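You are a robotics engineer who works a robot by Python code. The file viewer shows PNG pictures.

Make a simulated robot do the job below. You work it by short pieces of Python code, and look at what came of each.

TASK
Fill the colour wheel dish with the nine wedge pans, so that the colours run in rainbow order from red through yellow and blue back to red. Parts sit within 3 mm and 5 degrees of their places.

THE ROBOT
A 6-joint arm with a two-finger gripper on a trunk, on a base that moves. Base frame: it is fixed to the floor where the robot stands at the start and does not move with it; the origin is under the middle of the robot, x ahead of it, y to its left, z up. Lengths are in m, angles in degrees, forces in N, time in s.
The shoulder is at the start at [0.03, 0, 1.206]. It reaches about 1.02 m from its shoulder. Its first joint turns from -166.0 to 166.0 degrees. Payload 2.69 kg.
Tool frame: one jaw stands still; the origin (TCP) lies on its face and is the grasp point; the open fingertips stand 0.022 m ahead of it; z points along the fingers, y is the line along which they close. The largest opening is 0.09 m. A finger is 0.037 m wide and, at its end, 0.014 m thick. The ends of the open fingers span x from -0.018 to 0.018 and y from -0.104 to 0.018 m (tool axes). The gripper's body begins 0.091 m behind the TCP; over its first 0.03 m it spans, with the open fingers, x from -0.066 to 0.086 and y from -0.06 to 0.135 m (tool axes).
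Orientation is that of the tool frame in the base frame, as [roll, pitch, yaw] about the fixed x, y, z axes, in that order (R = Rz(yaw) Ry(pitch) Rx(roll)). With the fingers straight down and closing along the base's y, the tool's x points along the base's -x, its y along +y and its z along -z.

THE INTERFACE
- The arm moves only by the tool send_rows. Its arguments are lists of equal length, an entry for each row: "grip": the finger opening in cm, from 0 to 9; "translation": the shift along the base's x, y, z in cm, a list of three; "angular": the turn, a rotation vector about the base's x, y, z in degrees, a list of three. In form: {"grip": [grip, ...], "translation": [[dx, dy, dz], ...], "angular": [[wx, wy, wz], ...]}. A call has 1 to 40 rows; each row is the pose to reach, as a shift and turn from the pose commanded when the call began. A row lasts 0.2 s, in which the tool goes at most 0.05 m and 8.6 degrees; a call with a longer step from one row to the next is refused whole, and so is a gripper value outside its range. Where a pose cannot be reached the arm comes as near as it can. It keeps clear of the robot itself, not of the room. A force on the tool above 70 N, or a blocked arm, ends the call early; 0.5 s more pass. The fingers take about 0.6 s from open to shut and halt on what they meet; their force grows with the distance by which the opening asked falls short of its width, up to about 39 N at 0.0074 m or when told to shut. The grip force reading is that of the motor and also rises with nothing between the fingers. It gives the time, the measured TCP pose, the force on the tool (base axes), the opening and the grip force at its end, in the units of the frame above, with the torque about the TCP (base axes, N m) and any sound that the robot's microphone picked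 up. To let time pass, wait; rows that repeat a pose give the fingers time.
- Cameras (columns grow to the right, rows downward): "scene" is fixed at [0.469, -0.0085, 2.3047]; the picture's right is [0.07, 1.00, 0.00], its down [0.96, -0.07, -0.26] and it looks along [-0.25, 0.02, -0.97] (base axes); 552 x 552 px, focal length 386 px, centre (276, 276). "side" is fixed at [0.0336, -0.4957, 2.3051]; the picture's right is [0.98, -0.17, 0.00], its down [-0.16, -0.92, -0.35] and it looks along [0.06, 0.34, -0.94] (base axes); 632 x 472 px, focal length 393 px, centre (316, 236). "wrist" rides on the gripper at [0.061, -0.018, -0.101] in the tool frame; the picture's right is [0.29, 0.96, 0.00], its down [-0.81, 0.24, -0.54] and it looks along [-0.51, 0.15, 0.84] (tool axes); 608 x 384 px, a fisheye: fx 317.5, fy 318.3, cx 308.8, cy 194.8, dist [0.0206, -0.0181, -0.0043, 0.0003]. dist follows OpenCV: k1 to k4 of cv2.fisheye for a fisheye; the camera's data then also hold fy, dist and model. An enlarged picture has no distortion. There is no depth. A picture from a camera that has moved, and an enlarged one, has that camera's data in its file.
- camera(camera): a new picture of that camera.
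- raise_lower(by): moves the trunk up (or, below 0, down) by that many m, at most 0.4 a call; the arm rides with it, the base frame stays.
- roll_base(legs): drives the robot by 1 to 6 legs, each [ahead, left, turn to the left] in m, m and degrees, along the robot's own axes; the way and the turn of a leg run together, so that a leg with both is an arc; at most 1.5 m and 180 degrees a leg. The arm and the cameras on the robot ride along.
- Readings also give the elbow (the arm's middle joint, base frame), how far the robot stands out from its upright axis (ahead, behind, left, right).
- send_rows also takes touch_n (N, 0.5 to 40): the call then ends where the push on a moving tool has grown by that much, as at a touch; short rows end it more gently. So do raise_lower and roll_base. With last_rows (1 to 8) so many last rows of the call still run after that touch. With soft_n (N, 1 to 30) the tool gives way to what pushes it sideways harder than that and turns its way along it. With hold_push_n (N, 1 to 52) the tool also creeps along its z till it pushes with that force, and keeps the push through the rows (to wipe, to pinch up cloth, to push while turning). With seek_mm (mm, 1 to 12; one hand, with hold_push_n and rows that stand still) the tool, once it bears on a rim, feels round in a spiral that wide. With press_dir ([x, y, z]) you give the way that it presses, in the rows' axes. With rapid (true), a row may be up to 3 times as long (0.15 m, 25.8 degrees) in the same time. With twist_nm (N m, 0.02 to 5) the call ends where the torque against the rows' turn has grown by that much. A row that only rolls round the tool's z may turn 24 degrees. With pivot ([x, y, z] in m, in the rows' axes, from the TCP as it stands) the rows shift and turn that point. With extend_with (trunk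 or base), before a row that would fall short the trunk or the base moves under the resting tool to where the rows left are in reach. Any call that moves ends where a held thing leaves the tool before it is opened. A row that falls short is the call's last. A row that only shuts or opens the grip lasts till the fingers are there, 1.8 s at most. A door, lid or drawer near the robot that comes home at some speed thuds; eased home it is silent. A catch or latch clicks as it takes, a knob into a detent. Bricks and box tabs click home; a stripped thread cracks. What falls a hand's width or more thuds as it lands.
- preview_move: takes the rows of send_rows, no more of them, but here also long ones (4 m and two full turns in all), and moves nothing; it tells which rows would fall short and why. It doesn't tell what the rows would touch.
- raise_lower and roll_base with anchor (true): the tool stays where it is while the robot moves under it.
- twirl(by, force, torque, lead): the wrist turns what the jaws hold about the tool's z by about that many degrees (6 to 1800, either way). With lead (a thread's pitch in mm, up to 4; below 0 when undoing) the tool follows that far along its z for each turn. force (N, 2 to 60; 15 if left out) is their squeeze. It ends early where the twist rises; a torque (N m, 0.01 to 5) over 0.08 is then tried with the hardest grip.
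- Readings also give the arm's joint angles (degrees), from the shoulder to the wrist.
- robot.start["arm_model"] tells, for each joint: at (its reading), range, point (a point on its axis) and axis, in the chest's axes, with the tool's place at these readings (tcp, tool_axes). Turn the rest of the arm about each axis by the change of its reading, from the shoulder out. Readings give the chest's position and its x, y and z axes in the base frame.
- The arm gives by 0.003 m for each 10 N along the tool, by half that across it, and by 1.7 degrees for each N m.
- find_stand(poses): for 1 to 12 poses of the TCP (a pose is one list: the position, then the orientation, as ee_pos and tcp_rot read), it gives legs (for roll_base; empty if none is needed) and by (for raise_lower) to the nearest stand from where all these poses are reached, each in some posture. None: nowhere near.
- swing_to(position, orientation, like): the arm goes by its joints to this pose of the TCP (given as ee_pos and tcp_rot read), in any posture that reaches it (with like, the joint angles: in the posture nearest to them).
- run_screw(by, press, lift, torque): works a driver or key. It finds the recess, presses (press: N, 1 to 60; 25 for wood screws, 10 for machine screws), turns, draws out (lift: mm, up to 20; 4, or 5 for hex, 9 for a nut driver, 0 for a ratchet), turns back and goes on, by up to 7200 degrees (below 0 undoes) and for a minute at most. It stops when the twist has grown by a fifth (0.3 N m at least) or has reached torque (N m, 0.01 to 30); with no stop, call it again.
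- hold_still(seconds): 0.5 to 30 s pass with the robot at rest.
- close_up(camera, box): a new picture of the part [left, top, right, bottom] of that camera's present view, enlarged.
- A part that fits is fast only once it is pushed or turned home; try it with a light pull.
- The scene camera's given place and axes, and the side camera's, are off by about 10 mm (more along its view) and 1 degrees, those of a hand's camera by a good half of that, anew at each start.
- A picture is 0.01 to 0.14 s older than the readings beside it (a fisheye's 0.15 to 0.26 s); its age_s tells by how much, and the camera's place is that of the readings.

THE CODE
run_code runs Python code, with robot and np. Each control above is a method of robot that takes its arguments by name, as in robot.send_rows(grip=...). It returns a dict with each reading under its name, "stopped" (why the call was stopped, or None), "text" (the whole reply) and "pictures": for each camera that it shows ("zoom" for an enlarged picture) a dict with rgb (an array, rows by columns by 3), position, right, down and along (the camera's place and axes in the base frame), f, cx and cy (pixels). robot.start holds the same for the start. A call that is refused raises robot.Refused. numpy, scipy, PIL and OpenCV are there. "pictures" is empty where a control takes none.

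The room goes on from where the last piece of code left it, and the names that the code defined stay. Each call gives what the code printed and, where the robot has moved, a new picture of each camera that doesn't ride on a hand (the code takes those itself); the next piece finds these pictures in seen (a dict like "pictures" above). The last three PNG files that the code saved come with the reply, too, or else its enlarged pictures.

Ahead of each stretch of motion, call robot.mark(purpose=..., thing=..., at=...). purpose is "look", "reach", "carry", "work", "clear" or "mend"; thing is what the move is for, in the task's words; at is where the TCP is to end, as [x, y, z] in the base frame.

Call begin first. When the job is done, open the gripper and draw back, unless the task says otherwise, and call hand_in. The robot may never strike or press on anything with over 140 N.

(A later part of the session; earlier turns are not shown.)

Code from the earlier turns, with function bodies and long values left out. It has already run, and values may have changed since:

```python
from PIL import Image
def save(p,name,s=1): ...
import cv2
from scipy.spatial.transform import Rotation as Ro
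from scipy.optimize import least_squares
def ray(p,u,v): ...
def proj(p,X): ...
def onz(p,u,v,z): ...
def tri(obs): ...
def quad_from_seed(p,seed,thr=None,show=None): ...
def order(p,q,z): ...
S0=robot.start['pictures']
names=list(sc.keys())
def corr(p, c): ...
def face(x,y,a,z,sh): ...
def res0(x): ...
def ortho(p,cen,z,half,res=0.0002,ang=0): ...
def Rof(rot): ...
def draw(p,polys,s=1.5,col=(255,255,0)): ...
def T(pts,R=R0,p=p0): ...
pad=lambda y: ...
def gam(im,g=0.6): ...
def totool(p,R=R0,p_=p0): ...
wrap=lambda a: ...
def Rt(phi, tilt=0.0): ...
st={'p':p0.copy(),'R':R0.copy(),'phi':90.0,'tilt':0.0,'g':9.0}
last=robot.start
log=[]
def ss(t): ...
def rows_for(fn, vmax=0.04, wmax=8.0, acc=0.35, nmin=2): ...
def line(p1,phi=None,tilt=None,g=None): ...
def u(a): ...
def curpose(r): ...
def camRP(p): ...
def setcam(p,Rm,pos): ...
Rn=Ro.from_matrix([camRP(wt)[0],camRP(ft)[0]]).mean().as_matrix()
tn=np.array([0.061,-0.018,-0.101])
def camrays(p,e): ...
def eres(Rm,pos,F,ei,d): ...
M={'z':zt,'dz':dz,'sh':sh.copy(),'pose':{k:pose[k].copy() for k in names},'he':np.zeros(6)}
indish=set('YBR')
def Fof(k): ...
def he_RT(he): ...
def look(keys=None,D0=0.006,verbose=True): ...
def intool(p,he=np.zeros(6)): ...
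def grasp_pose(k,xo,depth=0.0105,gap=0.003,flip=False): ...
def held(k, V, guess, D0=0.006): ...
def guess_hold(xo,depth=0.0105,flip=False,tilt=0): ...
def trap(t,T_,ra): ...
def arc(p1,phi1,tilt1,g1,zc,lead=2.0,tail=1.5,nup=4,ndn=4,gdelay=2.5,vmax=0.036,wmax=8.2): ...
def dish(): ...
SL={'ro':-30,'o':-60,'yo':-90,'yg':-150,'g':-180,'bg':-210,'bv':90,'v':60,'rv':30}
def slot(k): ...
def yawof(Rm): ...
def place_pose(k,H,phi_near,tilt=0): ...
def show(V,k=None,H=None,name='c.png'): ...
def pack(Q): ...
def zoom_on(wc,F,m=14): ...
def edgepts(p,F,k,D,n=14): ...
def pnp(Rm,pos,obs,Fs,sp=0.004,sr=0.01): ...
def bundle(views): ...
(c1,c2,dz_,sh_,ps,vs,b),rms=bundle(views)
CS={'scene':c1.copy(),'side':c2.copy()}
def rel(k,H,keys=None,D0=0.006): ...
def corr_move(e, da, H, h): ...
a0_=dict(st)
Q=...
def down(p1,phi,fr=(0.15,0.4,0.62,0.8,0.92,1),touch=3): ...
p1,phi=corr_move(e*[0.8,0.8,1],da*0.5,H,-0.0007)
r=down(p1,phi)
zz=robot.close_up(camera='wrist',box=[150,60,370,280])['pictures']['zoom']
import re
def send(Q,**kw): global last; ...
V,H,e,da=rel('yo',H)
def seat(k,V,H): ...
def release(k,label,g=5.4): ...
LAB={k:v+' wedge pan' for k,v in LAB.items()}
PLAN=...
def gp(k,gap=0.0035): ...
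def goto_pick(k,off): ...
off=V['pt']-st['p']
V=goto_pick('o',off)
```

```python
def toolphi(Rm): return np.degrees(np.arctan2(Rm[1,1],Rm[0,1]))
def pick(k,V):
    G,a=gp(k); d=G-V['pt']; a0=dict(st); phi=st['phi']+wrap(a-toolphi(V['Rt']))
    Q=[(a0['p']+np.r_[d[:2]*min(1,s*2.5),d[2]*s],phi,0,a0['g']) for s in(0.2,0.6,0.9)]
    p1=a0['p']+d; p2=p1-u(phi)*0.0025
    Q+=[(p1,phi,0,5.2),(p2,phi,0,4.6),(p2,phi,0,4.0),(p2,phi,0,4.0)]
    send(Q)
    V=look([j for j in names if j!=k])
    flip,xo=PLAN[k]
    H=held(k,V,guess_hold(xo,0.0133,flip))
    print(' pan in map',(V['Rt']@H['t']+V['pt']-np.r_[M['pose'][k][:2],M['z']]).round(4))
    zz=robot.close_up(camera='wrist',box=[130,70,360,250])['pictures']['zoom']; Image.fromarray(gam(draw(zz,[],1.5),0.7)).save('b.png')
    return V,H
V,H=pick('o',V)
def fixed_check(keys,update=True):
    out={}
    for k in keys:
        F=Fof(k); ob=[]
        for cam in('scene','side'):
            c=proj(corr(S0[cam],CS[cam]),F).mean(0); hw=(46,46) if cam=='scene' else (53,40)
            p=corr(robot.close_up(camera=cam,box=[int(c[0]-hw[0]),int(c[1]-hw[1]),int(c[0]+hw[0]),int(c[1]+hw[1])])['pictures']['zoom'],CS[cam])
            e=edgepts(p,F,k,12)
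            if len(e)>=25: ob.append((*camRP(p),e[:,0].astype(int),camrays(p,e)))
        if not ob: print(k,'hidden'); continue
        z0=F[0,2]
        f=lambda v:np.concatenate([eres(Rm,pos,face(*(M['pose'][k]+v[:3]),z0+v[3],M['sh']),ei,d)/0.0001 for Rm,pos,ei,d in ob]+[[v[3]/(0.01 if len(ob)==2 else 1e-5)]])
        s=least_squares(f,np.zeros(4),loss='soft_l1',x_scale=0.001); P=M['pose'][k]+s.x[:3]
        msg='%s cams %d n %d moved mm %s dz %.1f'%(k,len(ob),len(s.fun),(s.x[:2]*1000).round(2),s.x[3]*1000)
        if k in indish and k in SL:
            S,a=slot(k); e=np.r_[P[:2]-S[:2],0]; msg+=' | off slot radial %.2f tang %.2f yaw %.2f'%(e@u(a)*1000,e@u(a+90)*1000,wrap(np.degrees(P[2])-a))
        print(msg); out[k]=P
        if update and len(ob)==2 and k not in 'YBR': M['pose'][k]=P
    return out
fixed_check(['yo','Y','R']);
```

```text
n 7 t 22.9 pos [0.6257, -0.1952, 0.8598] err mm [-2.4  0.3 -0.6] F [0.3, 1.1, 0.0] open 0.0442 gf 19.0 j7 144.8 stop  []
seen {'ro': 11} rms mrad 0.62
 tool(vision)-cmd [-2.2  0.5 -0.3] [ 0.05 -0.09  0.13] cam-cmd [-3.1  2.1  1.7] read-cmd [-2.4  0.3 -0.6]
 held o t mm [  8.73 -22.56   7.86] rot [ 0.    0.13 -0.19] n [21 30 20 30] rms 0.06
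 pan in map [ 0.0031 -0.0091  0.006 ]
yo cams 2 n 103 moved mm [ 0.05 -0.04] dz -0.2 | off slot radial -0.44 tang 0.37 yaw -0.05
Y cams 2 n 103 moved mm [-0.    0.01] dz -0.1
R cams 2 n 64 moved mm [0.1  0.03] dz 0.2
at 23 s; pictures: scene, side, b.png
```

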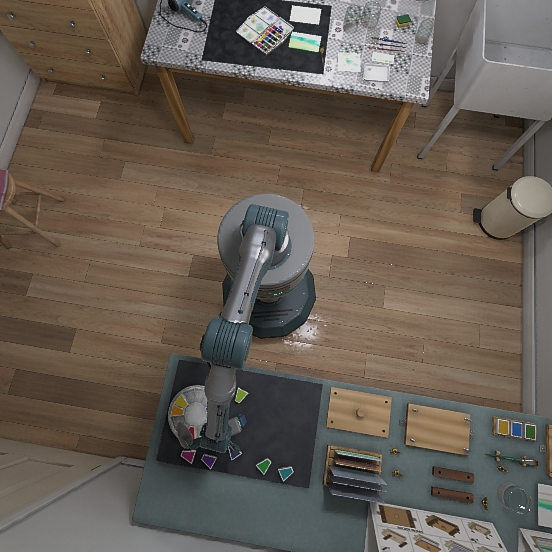

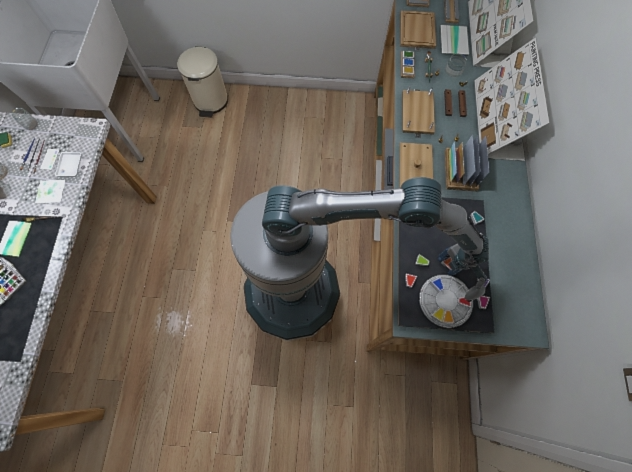

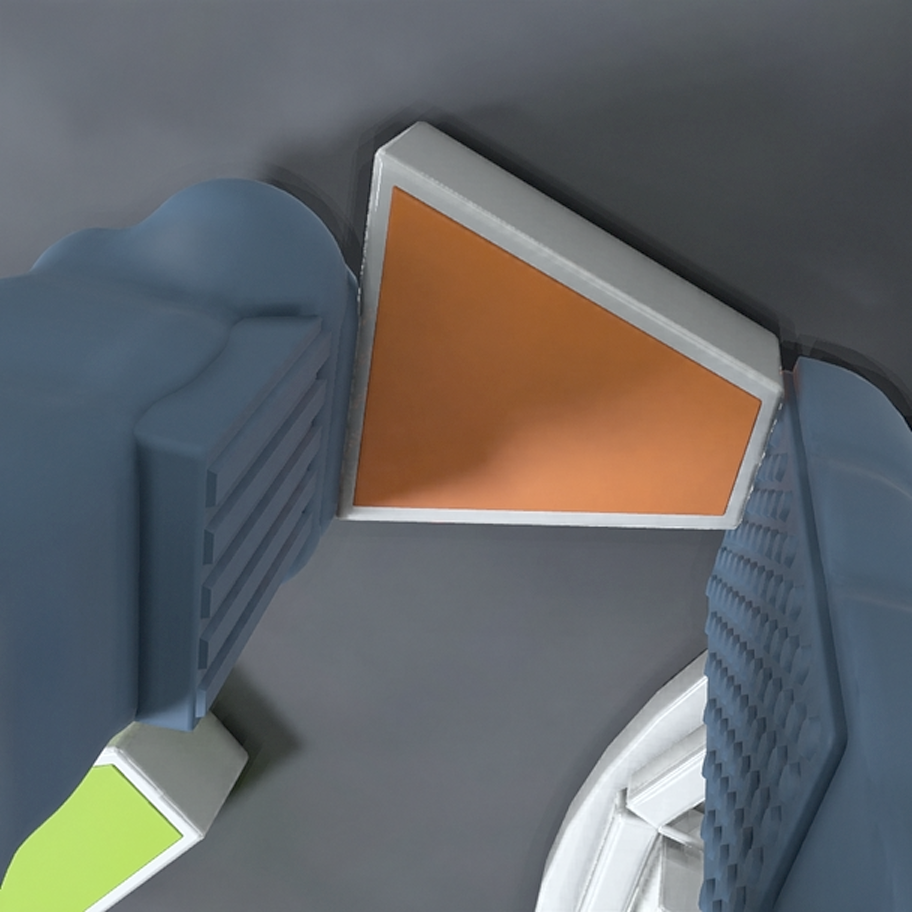

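```python
OFF=np.array([-1.5,6.7,-5.9])*1e-3
def look(keys=None,D0=0.006,verbose=True):
    rr=robot.camera(camera='wrist'); w=rr['pictures']['wrist']
    Rg,pg=camRP(w); Rtool=Rg@Rn.T; ptool=pg-Rtool@tn
    Rr,pr=curpose(last)
    Rm_=Ro.from_euler('z',0.2,degrees=True).as_matrix()@Ro.from_matrix([Rtool,Rr]).mean().as_matrix(); pm=(ptool+pr)/2+OFF
    Rh,th=he_RT(M['he']); Rm=Rm_@Rh; pos=pm+Rm_@th
    Fs={k:Fof(k) for k in (keys or names)}
    Z={k:zoom_on(setcam(w,Rm,pos),Fs[k]) for k in Fs}; Z={k:v for k,v in Z.items() if v is not None}
    R1,p1=Rm,pos
    for Dm in(D0,0.003,0.0012):
        obs={}
        for k,zp in Z.items():
            dist=np.linalg.norm(Fs[k].mean(0)-p1)
            e=edgepts(setcam(zp,R1,p1),Fs[k],k,max(12,Dm/dist*zp['f']))
            if len(e)>=8: obs[k]=(e[:,0].astype(int),camrays(zp,e))
        if not obs: break
        R1,p1,res=pnp(Rm,pos,obs,Fs)
    V=dict(w=w,Z=Z,obs=obs,R=R1,p=p1,toolcam=(Rtool,ptool),toolread=(Rr,pr),cmd=(st['R'].copy(),st['p'].copy()),indish=set(indish))
    V['Rt']=R1@Rh.T; V['pt']=p1-V['Rt']@th
    V['ok']=len(obs)>=2 and sum(len(o[0]) for o in obs.values())>=50 and np.median(np.abs(res))<0.5
    if verbose and obs:
        print(' seen',{k:len(o[0]) for k,o in obs.items()},'rms',np.sqrt(np.mean(res**2)).round(2),'ok',V['ok'],'vision-cmd',((V['pt']-st['p'])*1000).round(1),Ro.from_matrix(V['Rt']@st['R'].T).as_rotvec(degrees=True).round(2))
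    return V
V=look([j for j in names if j!='o'])
print(' pan in map',(V['Rt']@H['t']+V['pt']-np.r_[M['pose']['o'][:2],M['z']]).round(4))
def carry(k,H,off,h=0.025):
    flip,_=PLAN[k]; a=slot(k)[1]+(180 if flip else 0); a=(a+100)%360-100
    Pp,phi=place_pose(k,H,a)
    Q=arc(Pp-off+[0,0,h],phi-0.3,0,4.0,zc=st['p'][2]+0.045)
    pv=robot.preview_move(**pack(Q))['text']
    if 'every row' not in pv: print(pv); return None
    robot.mark(purpose='carry',thing=LAB[k],at=(Pp-off).tolist())
    send(Q)
    out=rel(k,H); show(out[0],k,H); return out
out=carry('o',H,np.array([-3.0,7.4,-6.0])*1e-3)
if out: V,H,e,da=out
```

```text
seen {'yo': 15, 'ro': 51, 'yg': 25, 'bv': 13, 'v': 51, 'rv': 38, 'B': 20, 'R': 51} rms 0.25 ok True vision-cmd [-3.9  8.4 -6.1] [0.03 0.15 0.46]
 pan in map [ 0.0012 -0.0012  0.0002]
n 29 t 28.9 pos [0.5985, -0.3399, 0.8924] err mm [-0.1 -0.3 -1. ] F [0.2, 0.3, -1.3] open 0.0442 gf 18.7 j7 -45.5 stop  []
 seen {'yo': 50, 'ro': 50, 'yg': 47, 'v': 26, 'rv': 51, 'Y': 30, 'B': 51, 'R': 24} rms 0.16 ok True vision-cmd [-0.6  8.7 -4.7] [0.02 0.41 0.05]
 held o t mm [  8.66 -22.57   8.  ] rot [ 0.05 -0.05 -0.02] n [ 0 30 30 30] rms 0.04
 pan->slot mm [ -2.21  -1.27 -26.12] radial 0.63 tang -2.47 yaw 0.22 lean [0.48 0.05]
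at 29 s; pictures: scene, side, c.png
```

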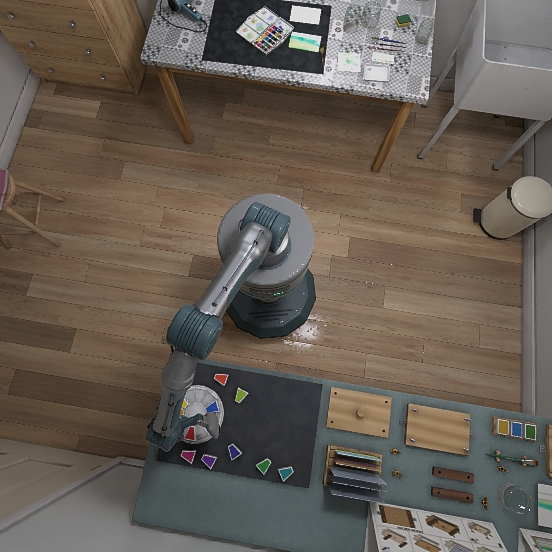

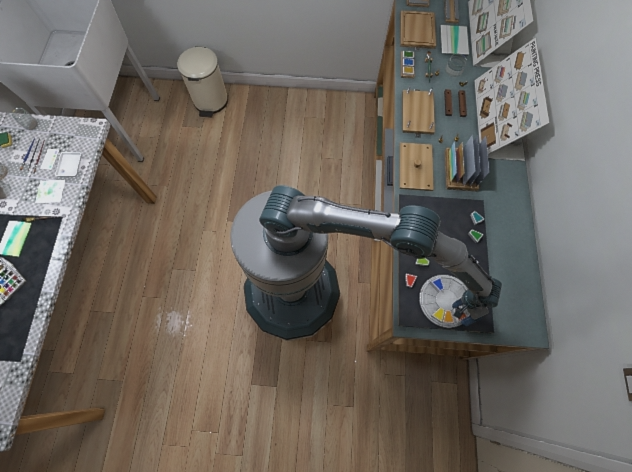

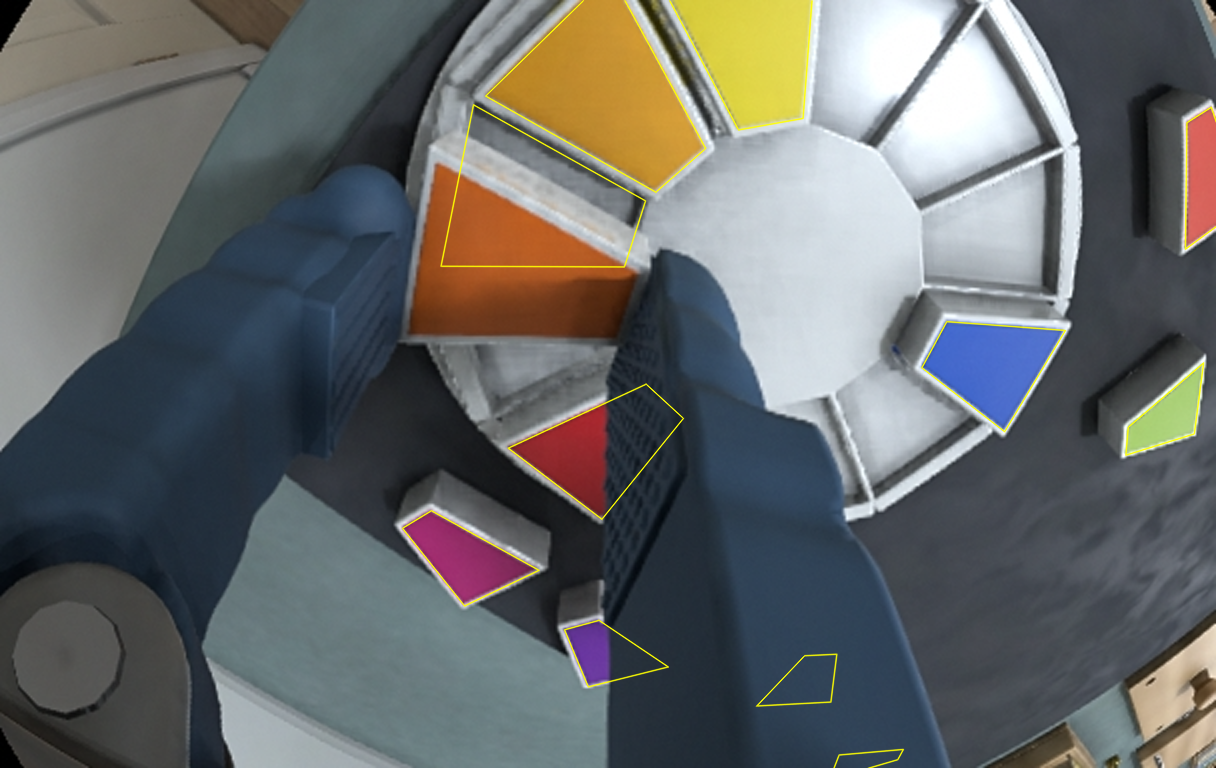

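```python
def lower(k,V,H,e,da,rad=0.0,h=0.012,tol=0.0013,zend=-0.0008):
    a=slot(k)[1]; b=u(a)*rad
    if -e[2]>h+0.004:
        p1,phi=corr_move(e+b,da,H,h); a0=dict(st)
        Q=[(np.r_[(a0['p']+(p1-a0['p'])*min(1,s*2))[:2],a0['p'][2]+(p1[2]-a0['p'][2])*s],phi,0,a0['g']) for s in(0.2,0.55,0.85,1)]
        r=send(Q,touch_n=4)
        V,H,e,da=rel(k,H)
        if r['stopped'] or not V['ok'] or np.linalg.norm((e+b)[:2])>tol or abs(da)>1:
            show(V,k,H); print('PAUSED'); return V,H,e,da
    p1,phi=corr_move((e+b)*[0.85,0.85,1],da*0.5,H,zend)
    down(p1,phi)
    V,H,e,da=rel(k,H); show(V,k,H)
    zz=robot.close_up(camera='wrist',box=[150,50,380,270])['pictures']['zoom']; Image.fromarray(gam(draw(zz,[],1.5),0.7)).save('b.png')
    return V,H,e,da
V,H,e,da=lower('o',V,H,e,da,rad=0.0004)
```

```text
n 4 t 30.1 pos [0.5938, -0.3405, 0.8799] err mm [-2.7  0.7  0.6] F [-0.3, -1.0, 0.1] open 0.0442 gf 19.3 j7 -46.6 stop  []
 seen {'yo': 51, 'ro': 19, 'yg': 30, 'v': 29, 'rv': 51, 'Y': 32, 'B': 51, 'R': 25} rms 0.14 ok True vision-cmd [-1.3  8.7 -3.8] [ 0.05 -0.06  0.28]
 held o t mm [  8.67 -22.56   7.98] rot [0.03 0.03 0.  ] n [ 0 30 30 30] rms 0.04
 pan->slot mm [  0.34   0.36 -12.91] radial -0.26 tang 0.42 yaw -0.23 lean [0.03 0.05]
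n 6 t 31.8 pos [0.5941, -0.3401, 0.8674] err mm [-2.8  1.2  1.3] F [0.1, -0.5, -0.4] open 0.0442 gf 19.5 j7 -46.5 stop stopped in row 6: the force on the tool changed by as much a []
 seen {'yo': 51, 'yg': 15, 'v': 29, 'rv': 51, 'Y': 30, 'B': 51, 'R': 25} rms 0.16 ok True vision-cmd [-0.9  9.2 -3.7] [0.05 0.01 0.33]
 held o t mm [  8.68 -22.55   7.94] rot [0.06 0.08 0.02] n [ 1 30 30 30] rms 0.04
 pan->slot mm [-0.42 -0.16  0.12] radial 0.04 tang -0.45 yaw -0.15 lean [0.16 0.13]
at 32 s; pictures: scene, side, c.png, b.png
```

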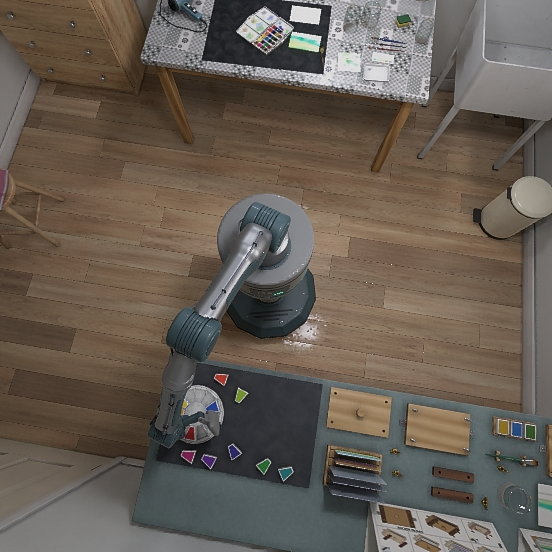

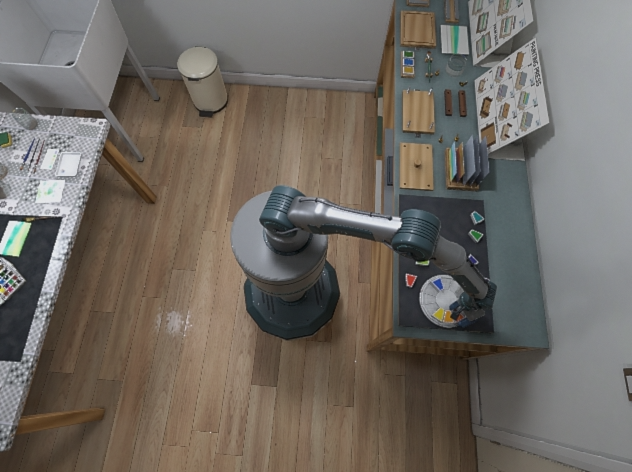

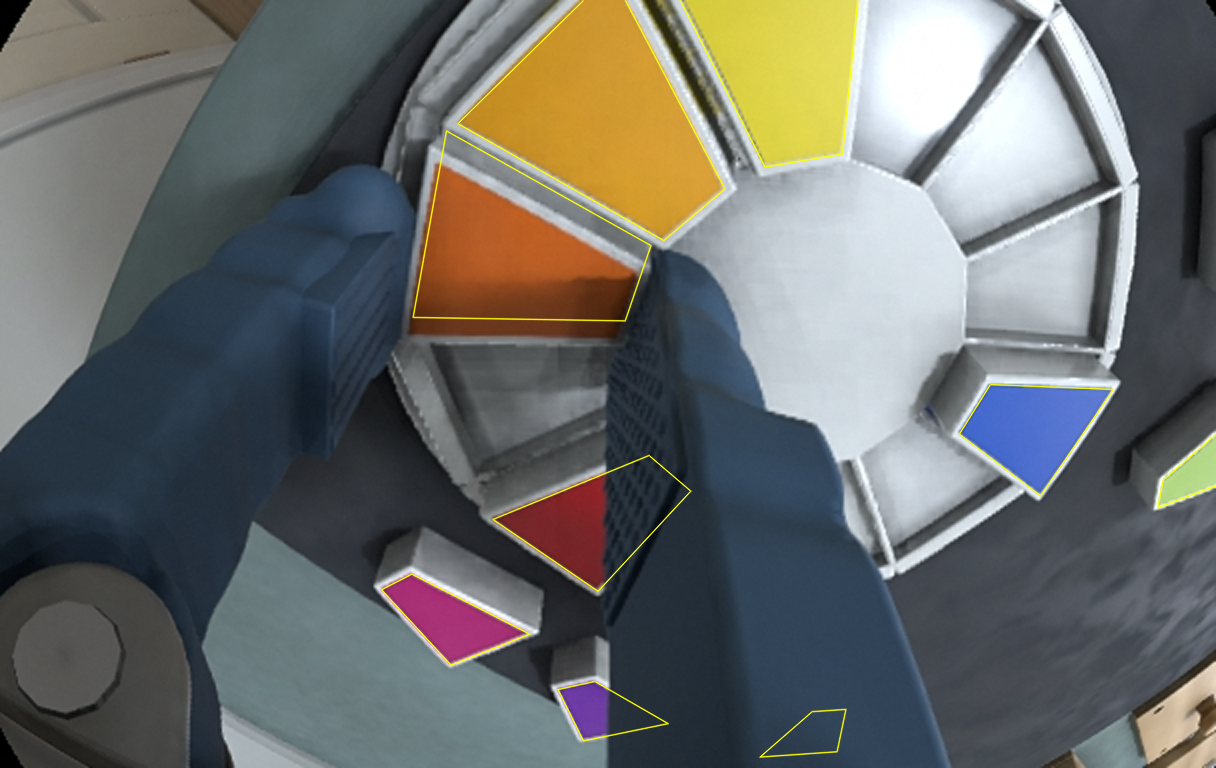

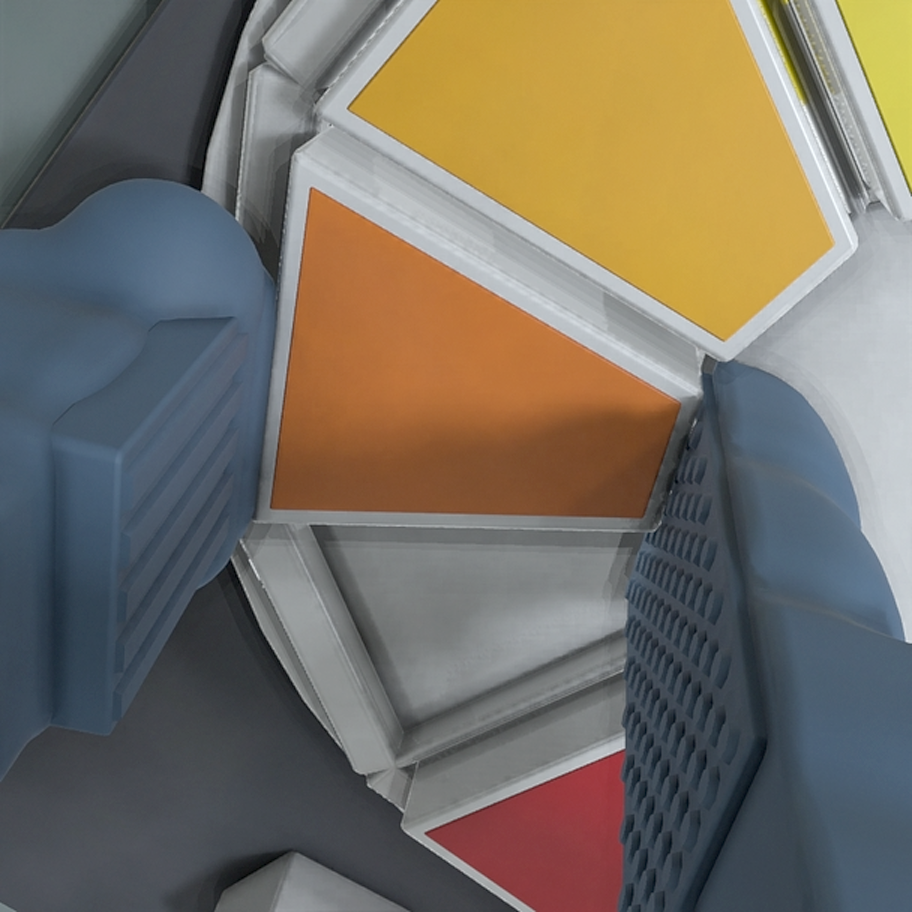

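```python
zz=robot.close_up(camera='wrist',box=[135,75,235,190])['pictures']['zoom']
q=intool(zz,M['he'])
im=gam(draw(q,[],2),0.6)
for z_ in np.arange(-0.004,0.0221,0.004):
    uv=(proj(q,[[-0.014,-0.045,z_],[0,-0.045,z_],[0.014,-0.045,z_]])+.5)*2-.5
    for p_ in uv: cv2.circle(im,tuple(int(round(a)) for a in p_),2,(255,255,0),-1)
    cv2.putText(im,'%d'%round(z_*1000),tuple(int(a) for a in uv[2]+[4,-4]),0,0.5,(255,0,0),1)
Image.fromarray(im).save('a.png')
```

```text
at 32 s; pictures: a.png
```

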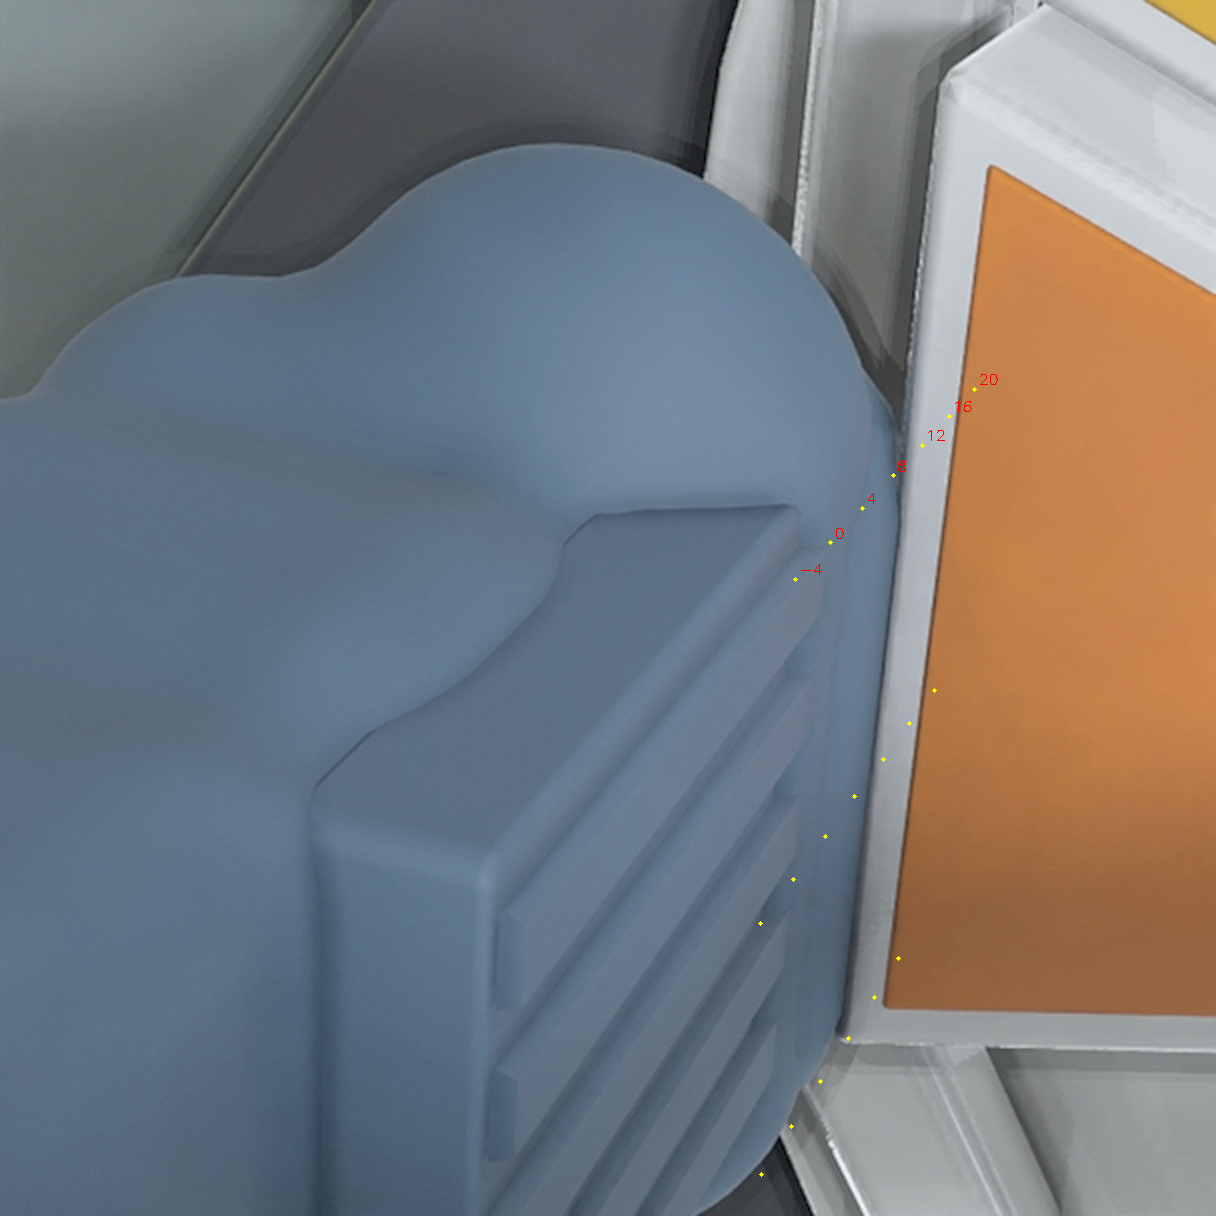

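```python
DEPTH={k:0.0130 for k in PLAN}; DEPTH.update(ro=0.0112,v=0.0112,g=0.0112)
def gp(k,gap=0.0035):
    flip,xo=PLAN[k]; G,a=grasp_pose(k,xo,depth=DEPTH[k],gap=gap,flip=flip)
    return G,(a+100)%360-100
seat('o',V,H)
release('o',LAB['o'])
V=goto_pick('ro',np.array([-2.0,8.4,-5.6])*1e-3)
fixed_check(['yo','o','Y','R']);
```

```text
n 2 t 33.2 pos [0.5939, -0.3385, 0.8685] err mm [-2.6  1.3  2.4] F [-0.5, 0.2, -0.4] open 0.0539 gf 0.0 j7 -46.5 stop  []
n 12 t 36.0 pos [0.4699, -0.1843, 0.885] err mm [-2.3  0.8  3.3] F [0.1, -0.6, -0.6] open 0.0571 gf 0.1 j7 1.5 stop  []
 seen {'yo': 25, 'ro': 51, 'yg': 23, 'o': 50, 'rv': 51, 'bg': 51, 'Y': 15, 'B': 32, 'R': 51} rms 0.27 ok True vision-cmd [-3.6  7.5 -1.6] [0.33 0.03 0.21]
 to go [  1.6   0.9 -23. ] yaw 0.19
yo cams 2 n 103 moved mm [0.02 0.01] dz -0.2 | off slot radial -0.45 tang 0.39 yaw -0.05
o cams 2 n 103 moved mm [ 0.09 -0.34] dz -0.1 | off slot radial 0.28 tang 0.50 yaw 0.04
Y cams 2 n 103 moved mm [0.02 0.01] dz -0.1
R cams 2 n 103 moved mm [0.11 0.01] dz -0.1
at 36 s; pictures: scene, side, c.png
```

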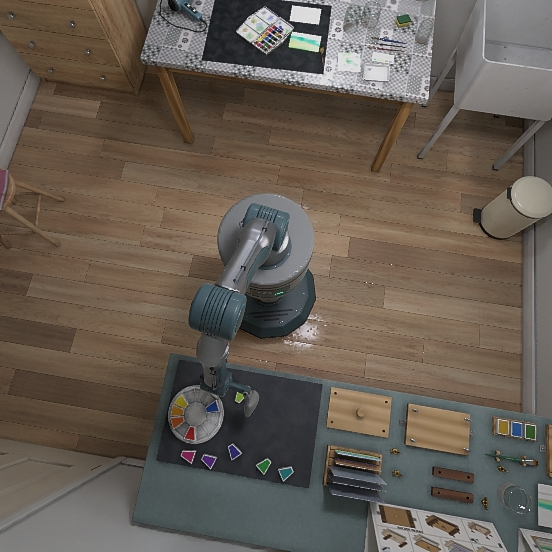

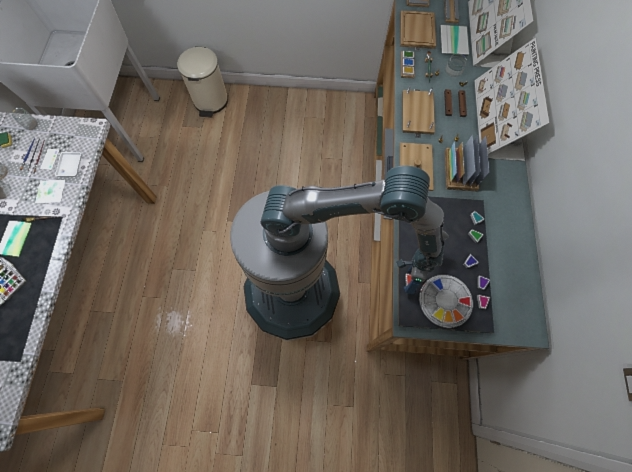

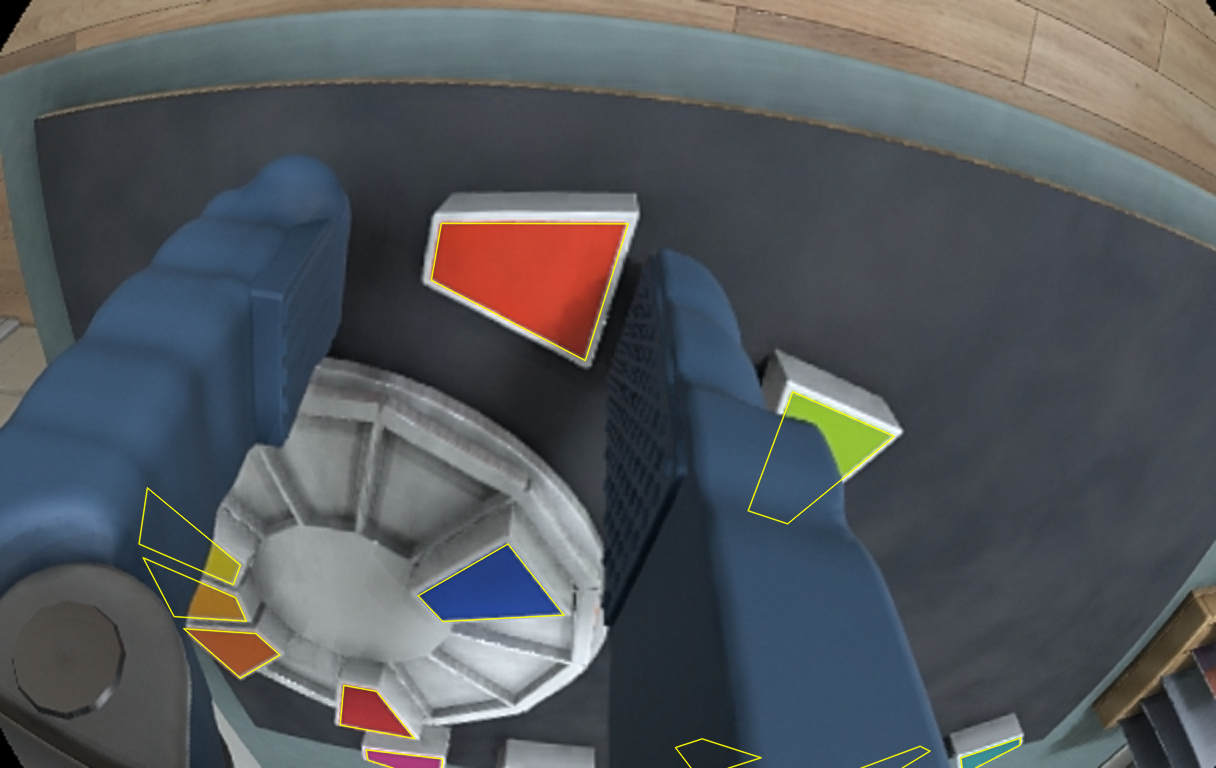

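```python
def pick2(k,V,zexp=-0.005):
    G,a=gp(k); d=G-V['pt']; a0=dict(st); phi=st['phi']+wrap(a-toolphi(V['Rt']))
    d[2]+=0.6*max(0,(V['pt']-st['p'])[2]-zexp)
    Q=[(a0['p']+np.r_[d[:2]*min(1,s*2.5),d[2]*s],phi,0,a0['g']) for s in(0.2,0.6,0.9,1)]
    send(Q)
    V=look(); G,a=gp(k,gap=0.001); d=G-V['pt']; print(' to go',(d*1000).round(1))
    if not V['ok'] or np.abs(d).max()>0.005: return V,None
    p2=st['p']+d
    send([(p2,phi,0,5.0),(p2,phi,0,4.4),(p2,phi,0,4.0),(p2,phi,0,4.0)])
    V=look([j for j in names if j!=k]); flip,xo=PLAN[k]
    H=held(k,V,guess_hold(xo,DEPTH[k],flip))
    print(' pan in map',(V['Rt']@H['t']+V['pt']-np.r_[M['pose'][k][:2],M['z']]).round(4))
    zz=robot.close_up(camera='wrist',box=[130,70,360,250])['pictures']['zoom']; Image.fromarray(gam(draw(zz,[],1.5),0.7)).save('b.png')
    return V,H
V,H=pick2('ro',V)
```

```text
n 4 t 37.0 pos [0.4712, -0.1836, 0.8648] err mm [-2.6  0.6  4.1] F [0.4, 0.4, 0.2] open 0.0571 gf 0.0 j7 1.5 stop  []
 seen {'yo': 14, 'ro': 51, 'yg': 20, 'o': 28, 'Y': 11, 'B': 22, 'R': 51} rms 0.24 ok True vision-cmd [-2.9  8.1 -2.3] [0.31 0.11 0.12]
 to go [-1.7 -2.8 -1.4]
n 4 t 38.1 pos [0.47, -0.187, 0.8612] err mm [-2.1  0.   1.8] F [-0.6, 0.8, 0.2] open 0.0435 gf 19.6 j7 3.0 stop  []
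 seen {'yo': 11, 'yg': 22, 'o': 26, 'Y': 8, 'B': 21, 'R': 51} rms 0.15 ok True vision-cmd [-2.5  7.7 -3.9] [-0.12  0.29  0.14]
 held ro t mm [  0.9  -22.57   9.08] rot [-0.15 -0.19 -0.47] n [21 30  8 30] rms 0.06
 pan in map [-0.0001  0.0008  0.0002]
at 38 s; pictures: scene, side, b.png
```

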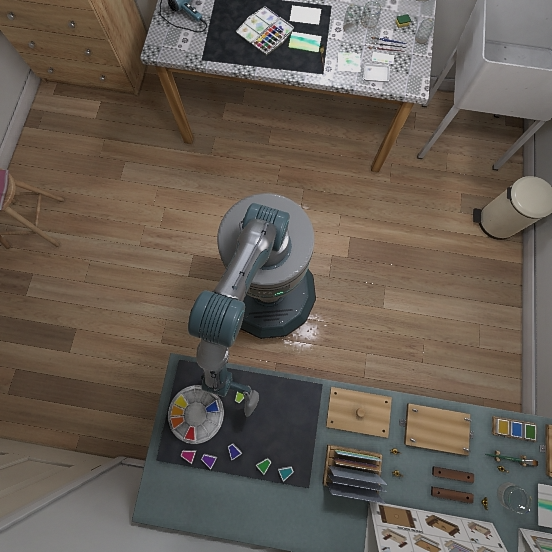

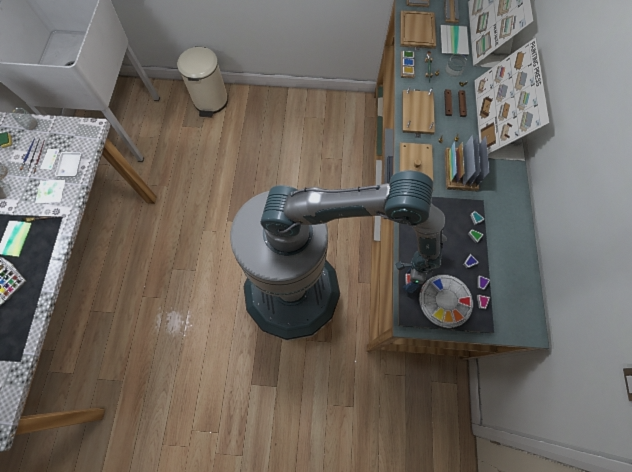

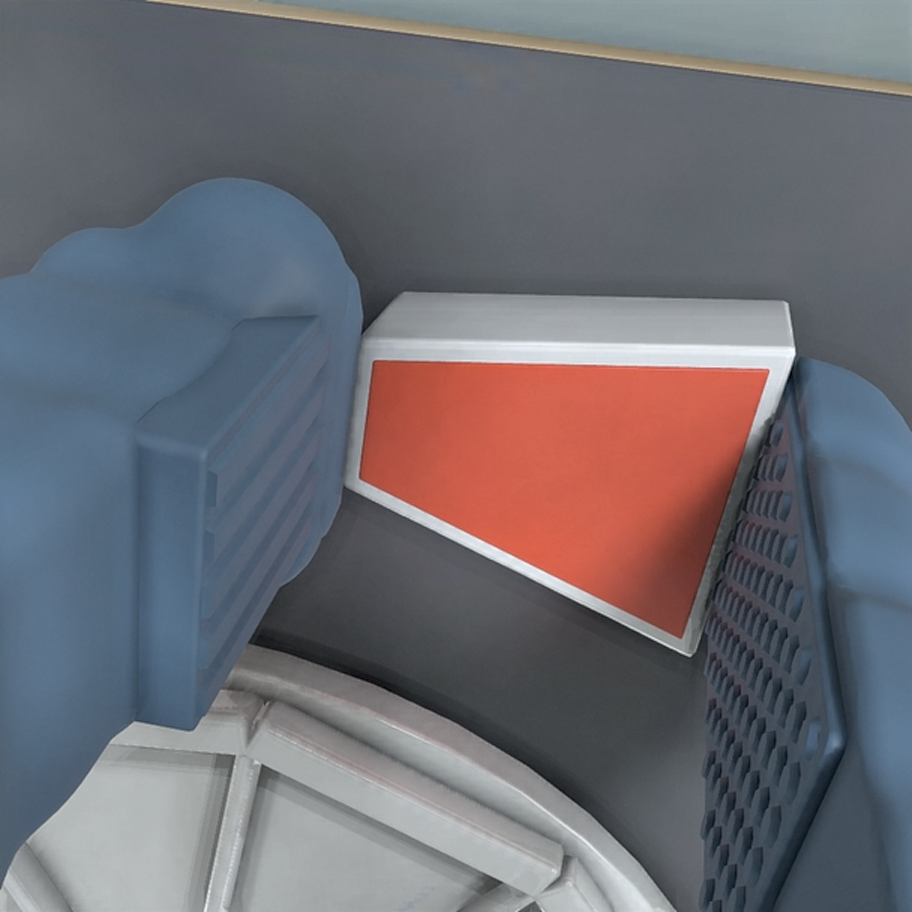

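```python
out=carry('ro',H,np.array([-2.4,8.2,-5.0])*1e-3)
if out:
    V,H,e,da=out
    if V['ok']: V,H,e,da=lower('ro',V,H,e,da,rad=-0.0006,h=0.013)
print(last['ft_torque'])
```

```text
n 20 t 42.4 pos [0.6367, -0.3645, 0.8959] err mm [-2.2  0.   2.3] F [-1.4, -0.2, -0.1] open 0.0435 gf 21.1 j7 103.9 stop  []
 seen {'yo': 31, 'o': 24, 'rv': 34, 'B': 51, 'R': 51} rms 0.12 ok True vision-cmd [-1.4  7.4 -1.8] [ 0.01 -0.23  0.49]
 held ro t mm [  0.92 -22.51   9.04] rot [-0.04  0.    0.03] n [ 0 29 29 29] rms 0.05
 pan->slot mm [ -1.13   0.91 -28.22] radial -1.44 tang -0.14 yaw -0.16 lean [-0.23  0.27]
n 4 t 43.6 pos [0.6351, -0.3623, 0.8789] err mm [-2.2  1.   0.5] F [0.4, -0.5, -0.4] open 0.0435 gf 20.5 j7 104.4 stop  []
 seen {'yo': 35, 'o': 36, 'rv': 35, 'Y': 14, 'B': 51, 'R': 51} rms 0.18 ok True vision-cmd [-2.1  7.8 -3.2] [ 0.07 -0.25  0.19]
 held ro t mm [  0.92 -22.51   9.04] rot [-0.   -0.01  0.  ] n [ 0 30 29 29] rms 0.06
 pan->slot mm [  1.06  -0.92 -11.57] radial 1.40 tang 0.09 yaw 0.31 lean [-0.25  0.22]
n 6 t 45.2 pos [0.6362, -0.363, 0.8731] err mm [-1.7  0.6  5.3] F [-1.8, 0.1, -0.6] open 0.0435 gf 20.4 j7 104.4 stop stopped in row 5: the force on the tool changed by as much a []
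 seen {'yo': 36, 'o': 42, 'rv': 34, 'Y': 14, 'B': 51, 'R': 51} rms 0.16 ok True vision-cmd [-2.   7.3 -0.6] [ 0.08 -0.23  0.12]
 held ro t mm [  0.89 -22.51   9.09] rot [ 0.01 -0.09  0.01] n [ 0 29 19 28] rms 0.06
 pan->slot mm [ 0.46  0.06 -3.46] radial 0.28 tang 0.36 yaw 0.23 lean [-0.15  0.25]
[0.03, 0.02, 0.02]
at 45 s; pictures: scene, side, c.png, b.png
```

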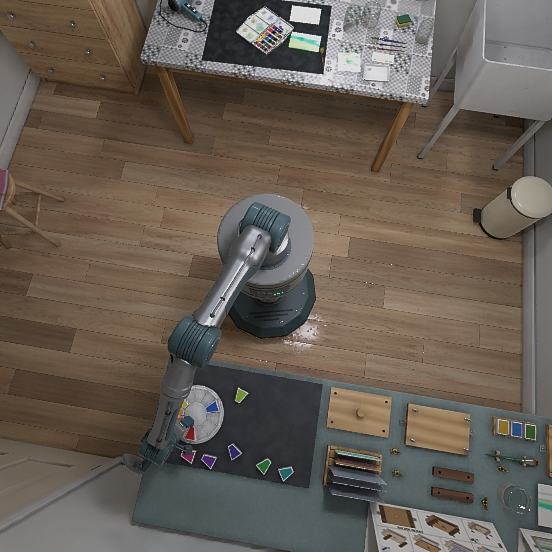

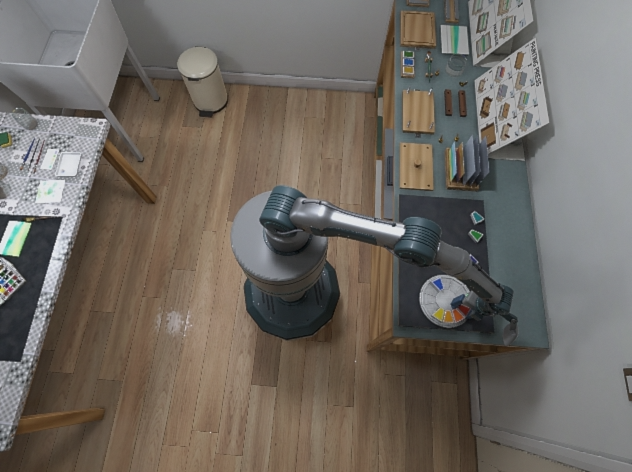

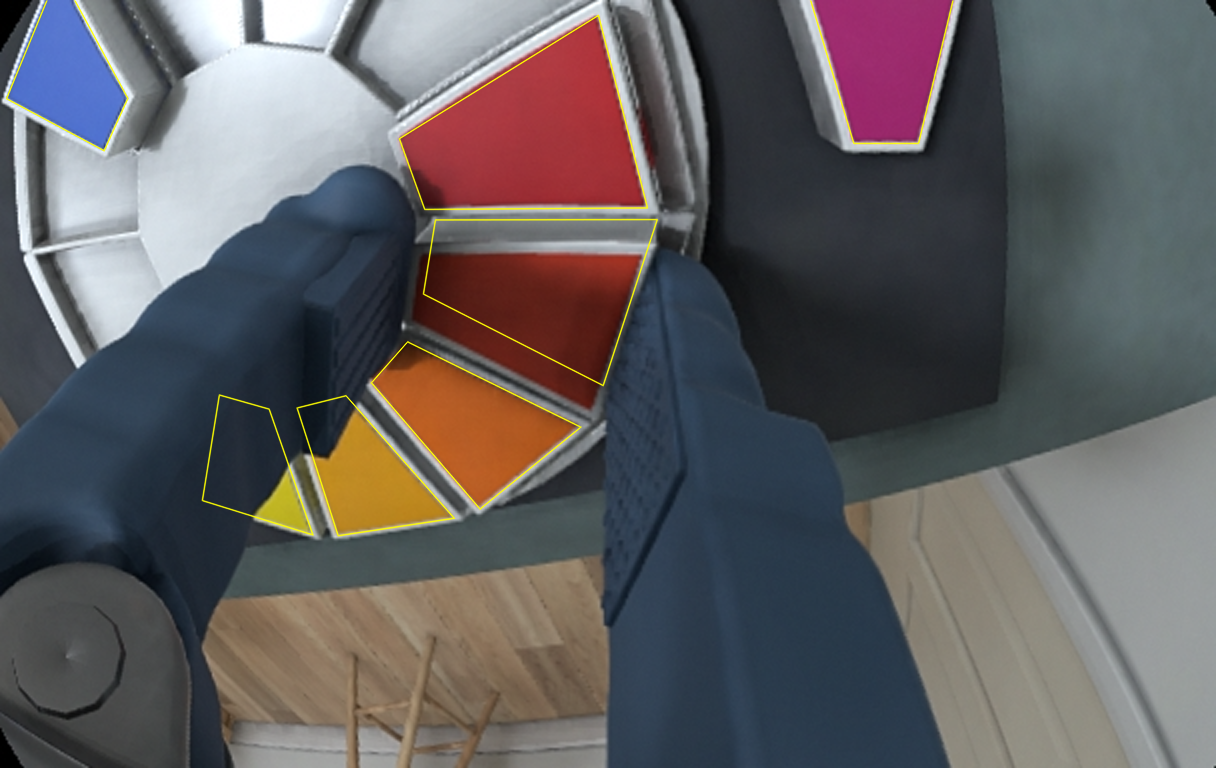

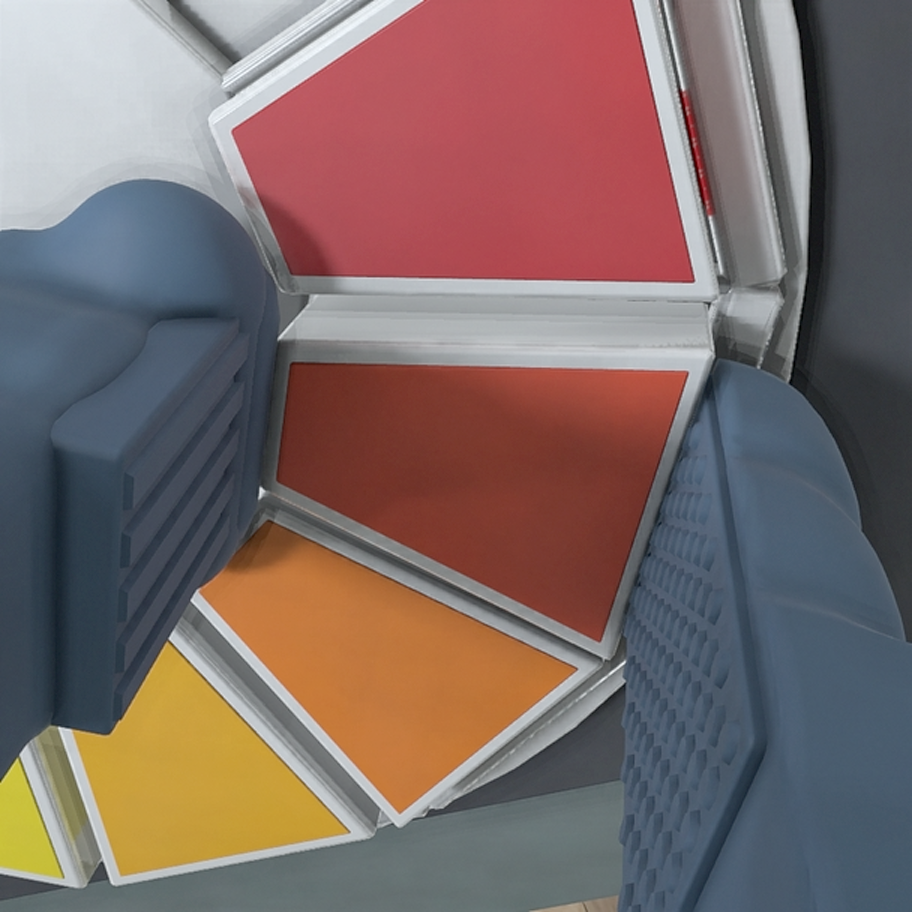

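```python
seat('ro',V,H)
release('ro',LAB['ro'])
def check_one(k):
    V=look([j for j in names if j!=k])
    Rg=V['Rt'].T@Ro.from_euler('z',M['pose'][k][2]).as_matrix(); tg=V['Rt'].T@(np.r_[M['pose'][k][:2],M['z']+M['dz']]-V['pt'])
    V,H,e,da=rel(k,dict(R=Rg,t=tg)); seat(k,V,H); return V,H,e,da
V,H,e,da=check_one('ro')
zz=robot.close_up(camera='wrist',box=[150,50,380,270])['pictures']['zoom']; Image.fromarray(gam(draw(zz,[],1.5),0.7)).save('b.png')
# the rack beside the mat
ra=corr(robot.close_up(camera='scene',box=[300,425,400,525])['pictures']['zoom'],CS['scene'])
rb=corr(robot.close_up(camera='side',box=[425,125,535,208])['pictures']['zoom'],CS['side'])
save(ra,'a.png',2); save(rb,'c.png',2)
```

```text
n 2 t 46.1 pos [0.6371, -0.3637, 0.8734] err mm [-1.9  1.   5.6] F [0.9, 0.1, 0.4] open 0.0536 gf 0.0 j7 103.8 stop  []
 seen {'yo': 44, 'o': 51, 'rv': 34, 'Y': 20, 'B': 51, 'R': 51} rms 0.11 ok True vision-cmd [-2.4  8.2 -0.9] [ 0.15 -0.17  0.6 ]
 seen {'yo': 44, 'o': 51, 'rv': 34, 'Y': 20, 'B': 51, 'R': 51} rms 0.11 ok True vision-cmd [-2.4  8.2 -0.9] [ 0.15 -0.17  0.6 ]
 held ro t mm [  1.25 -23.18  12.42] rot [-0.05  0.01 -0.01] n [21 30 30 30] rms 0.05
 pan->slot mm [ 0.14 -0.5   0.09] radial 0.45 tang -0.26 yaw 0.22 lean [-0.05  0.03]
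at 46 s; pictures: scene, side, b.png, a.png, c.png
```

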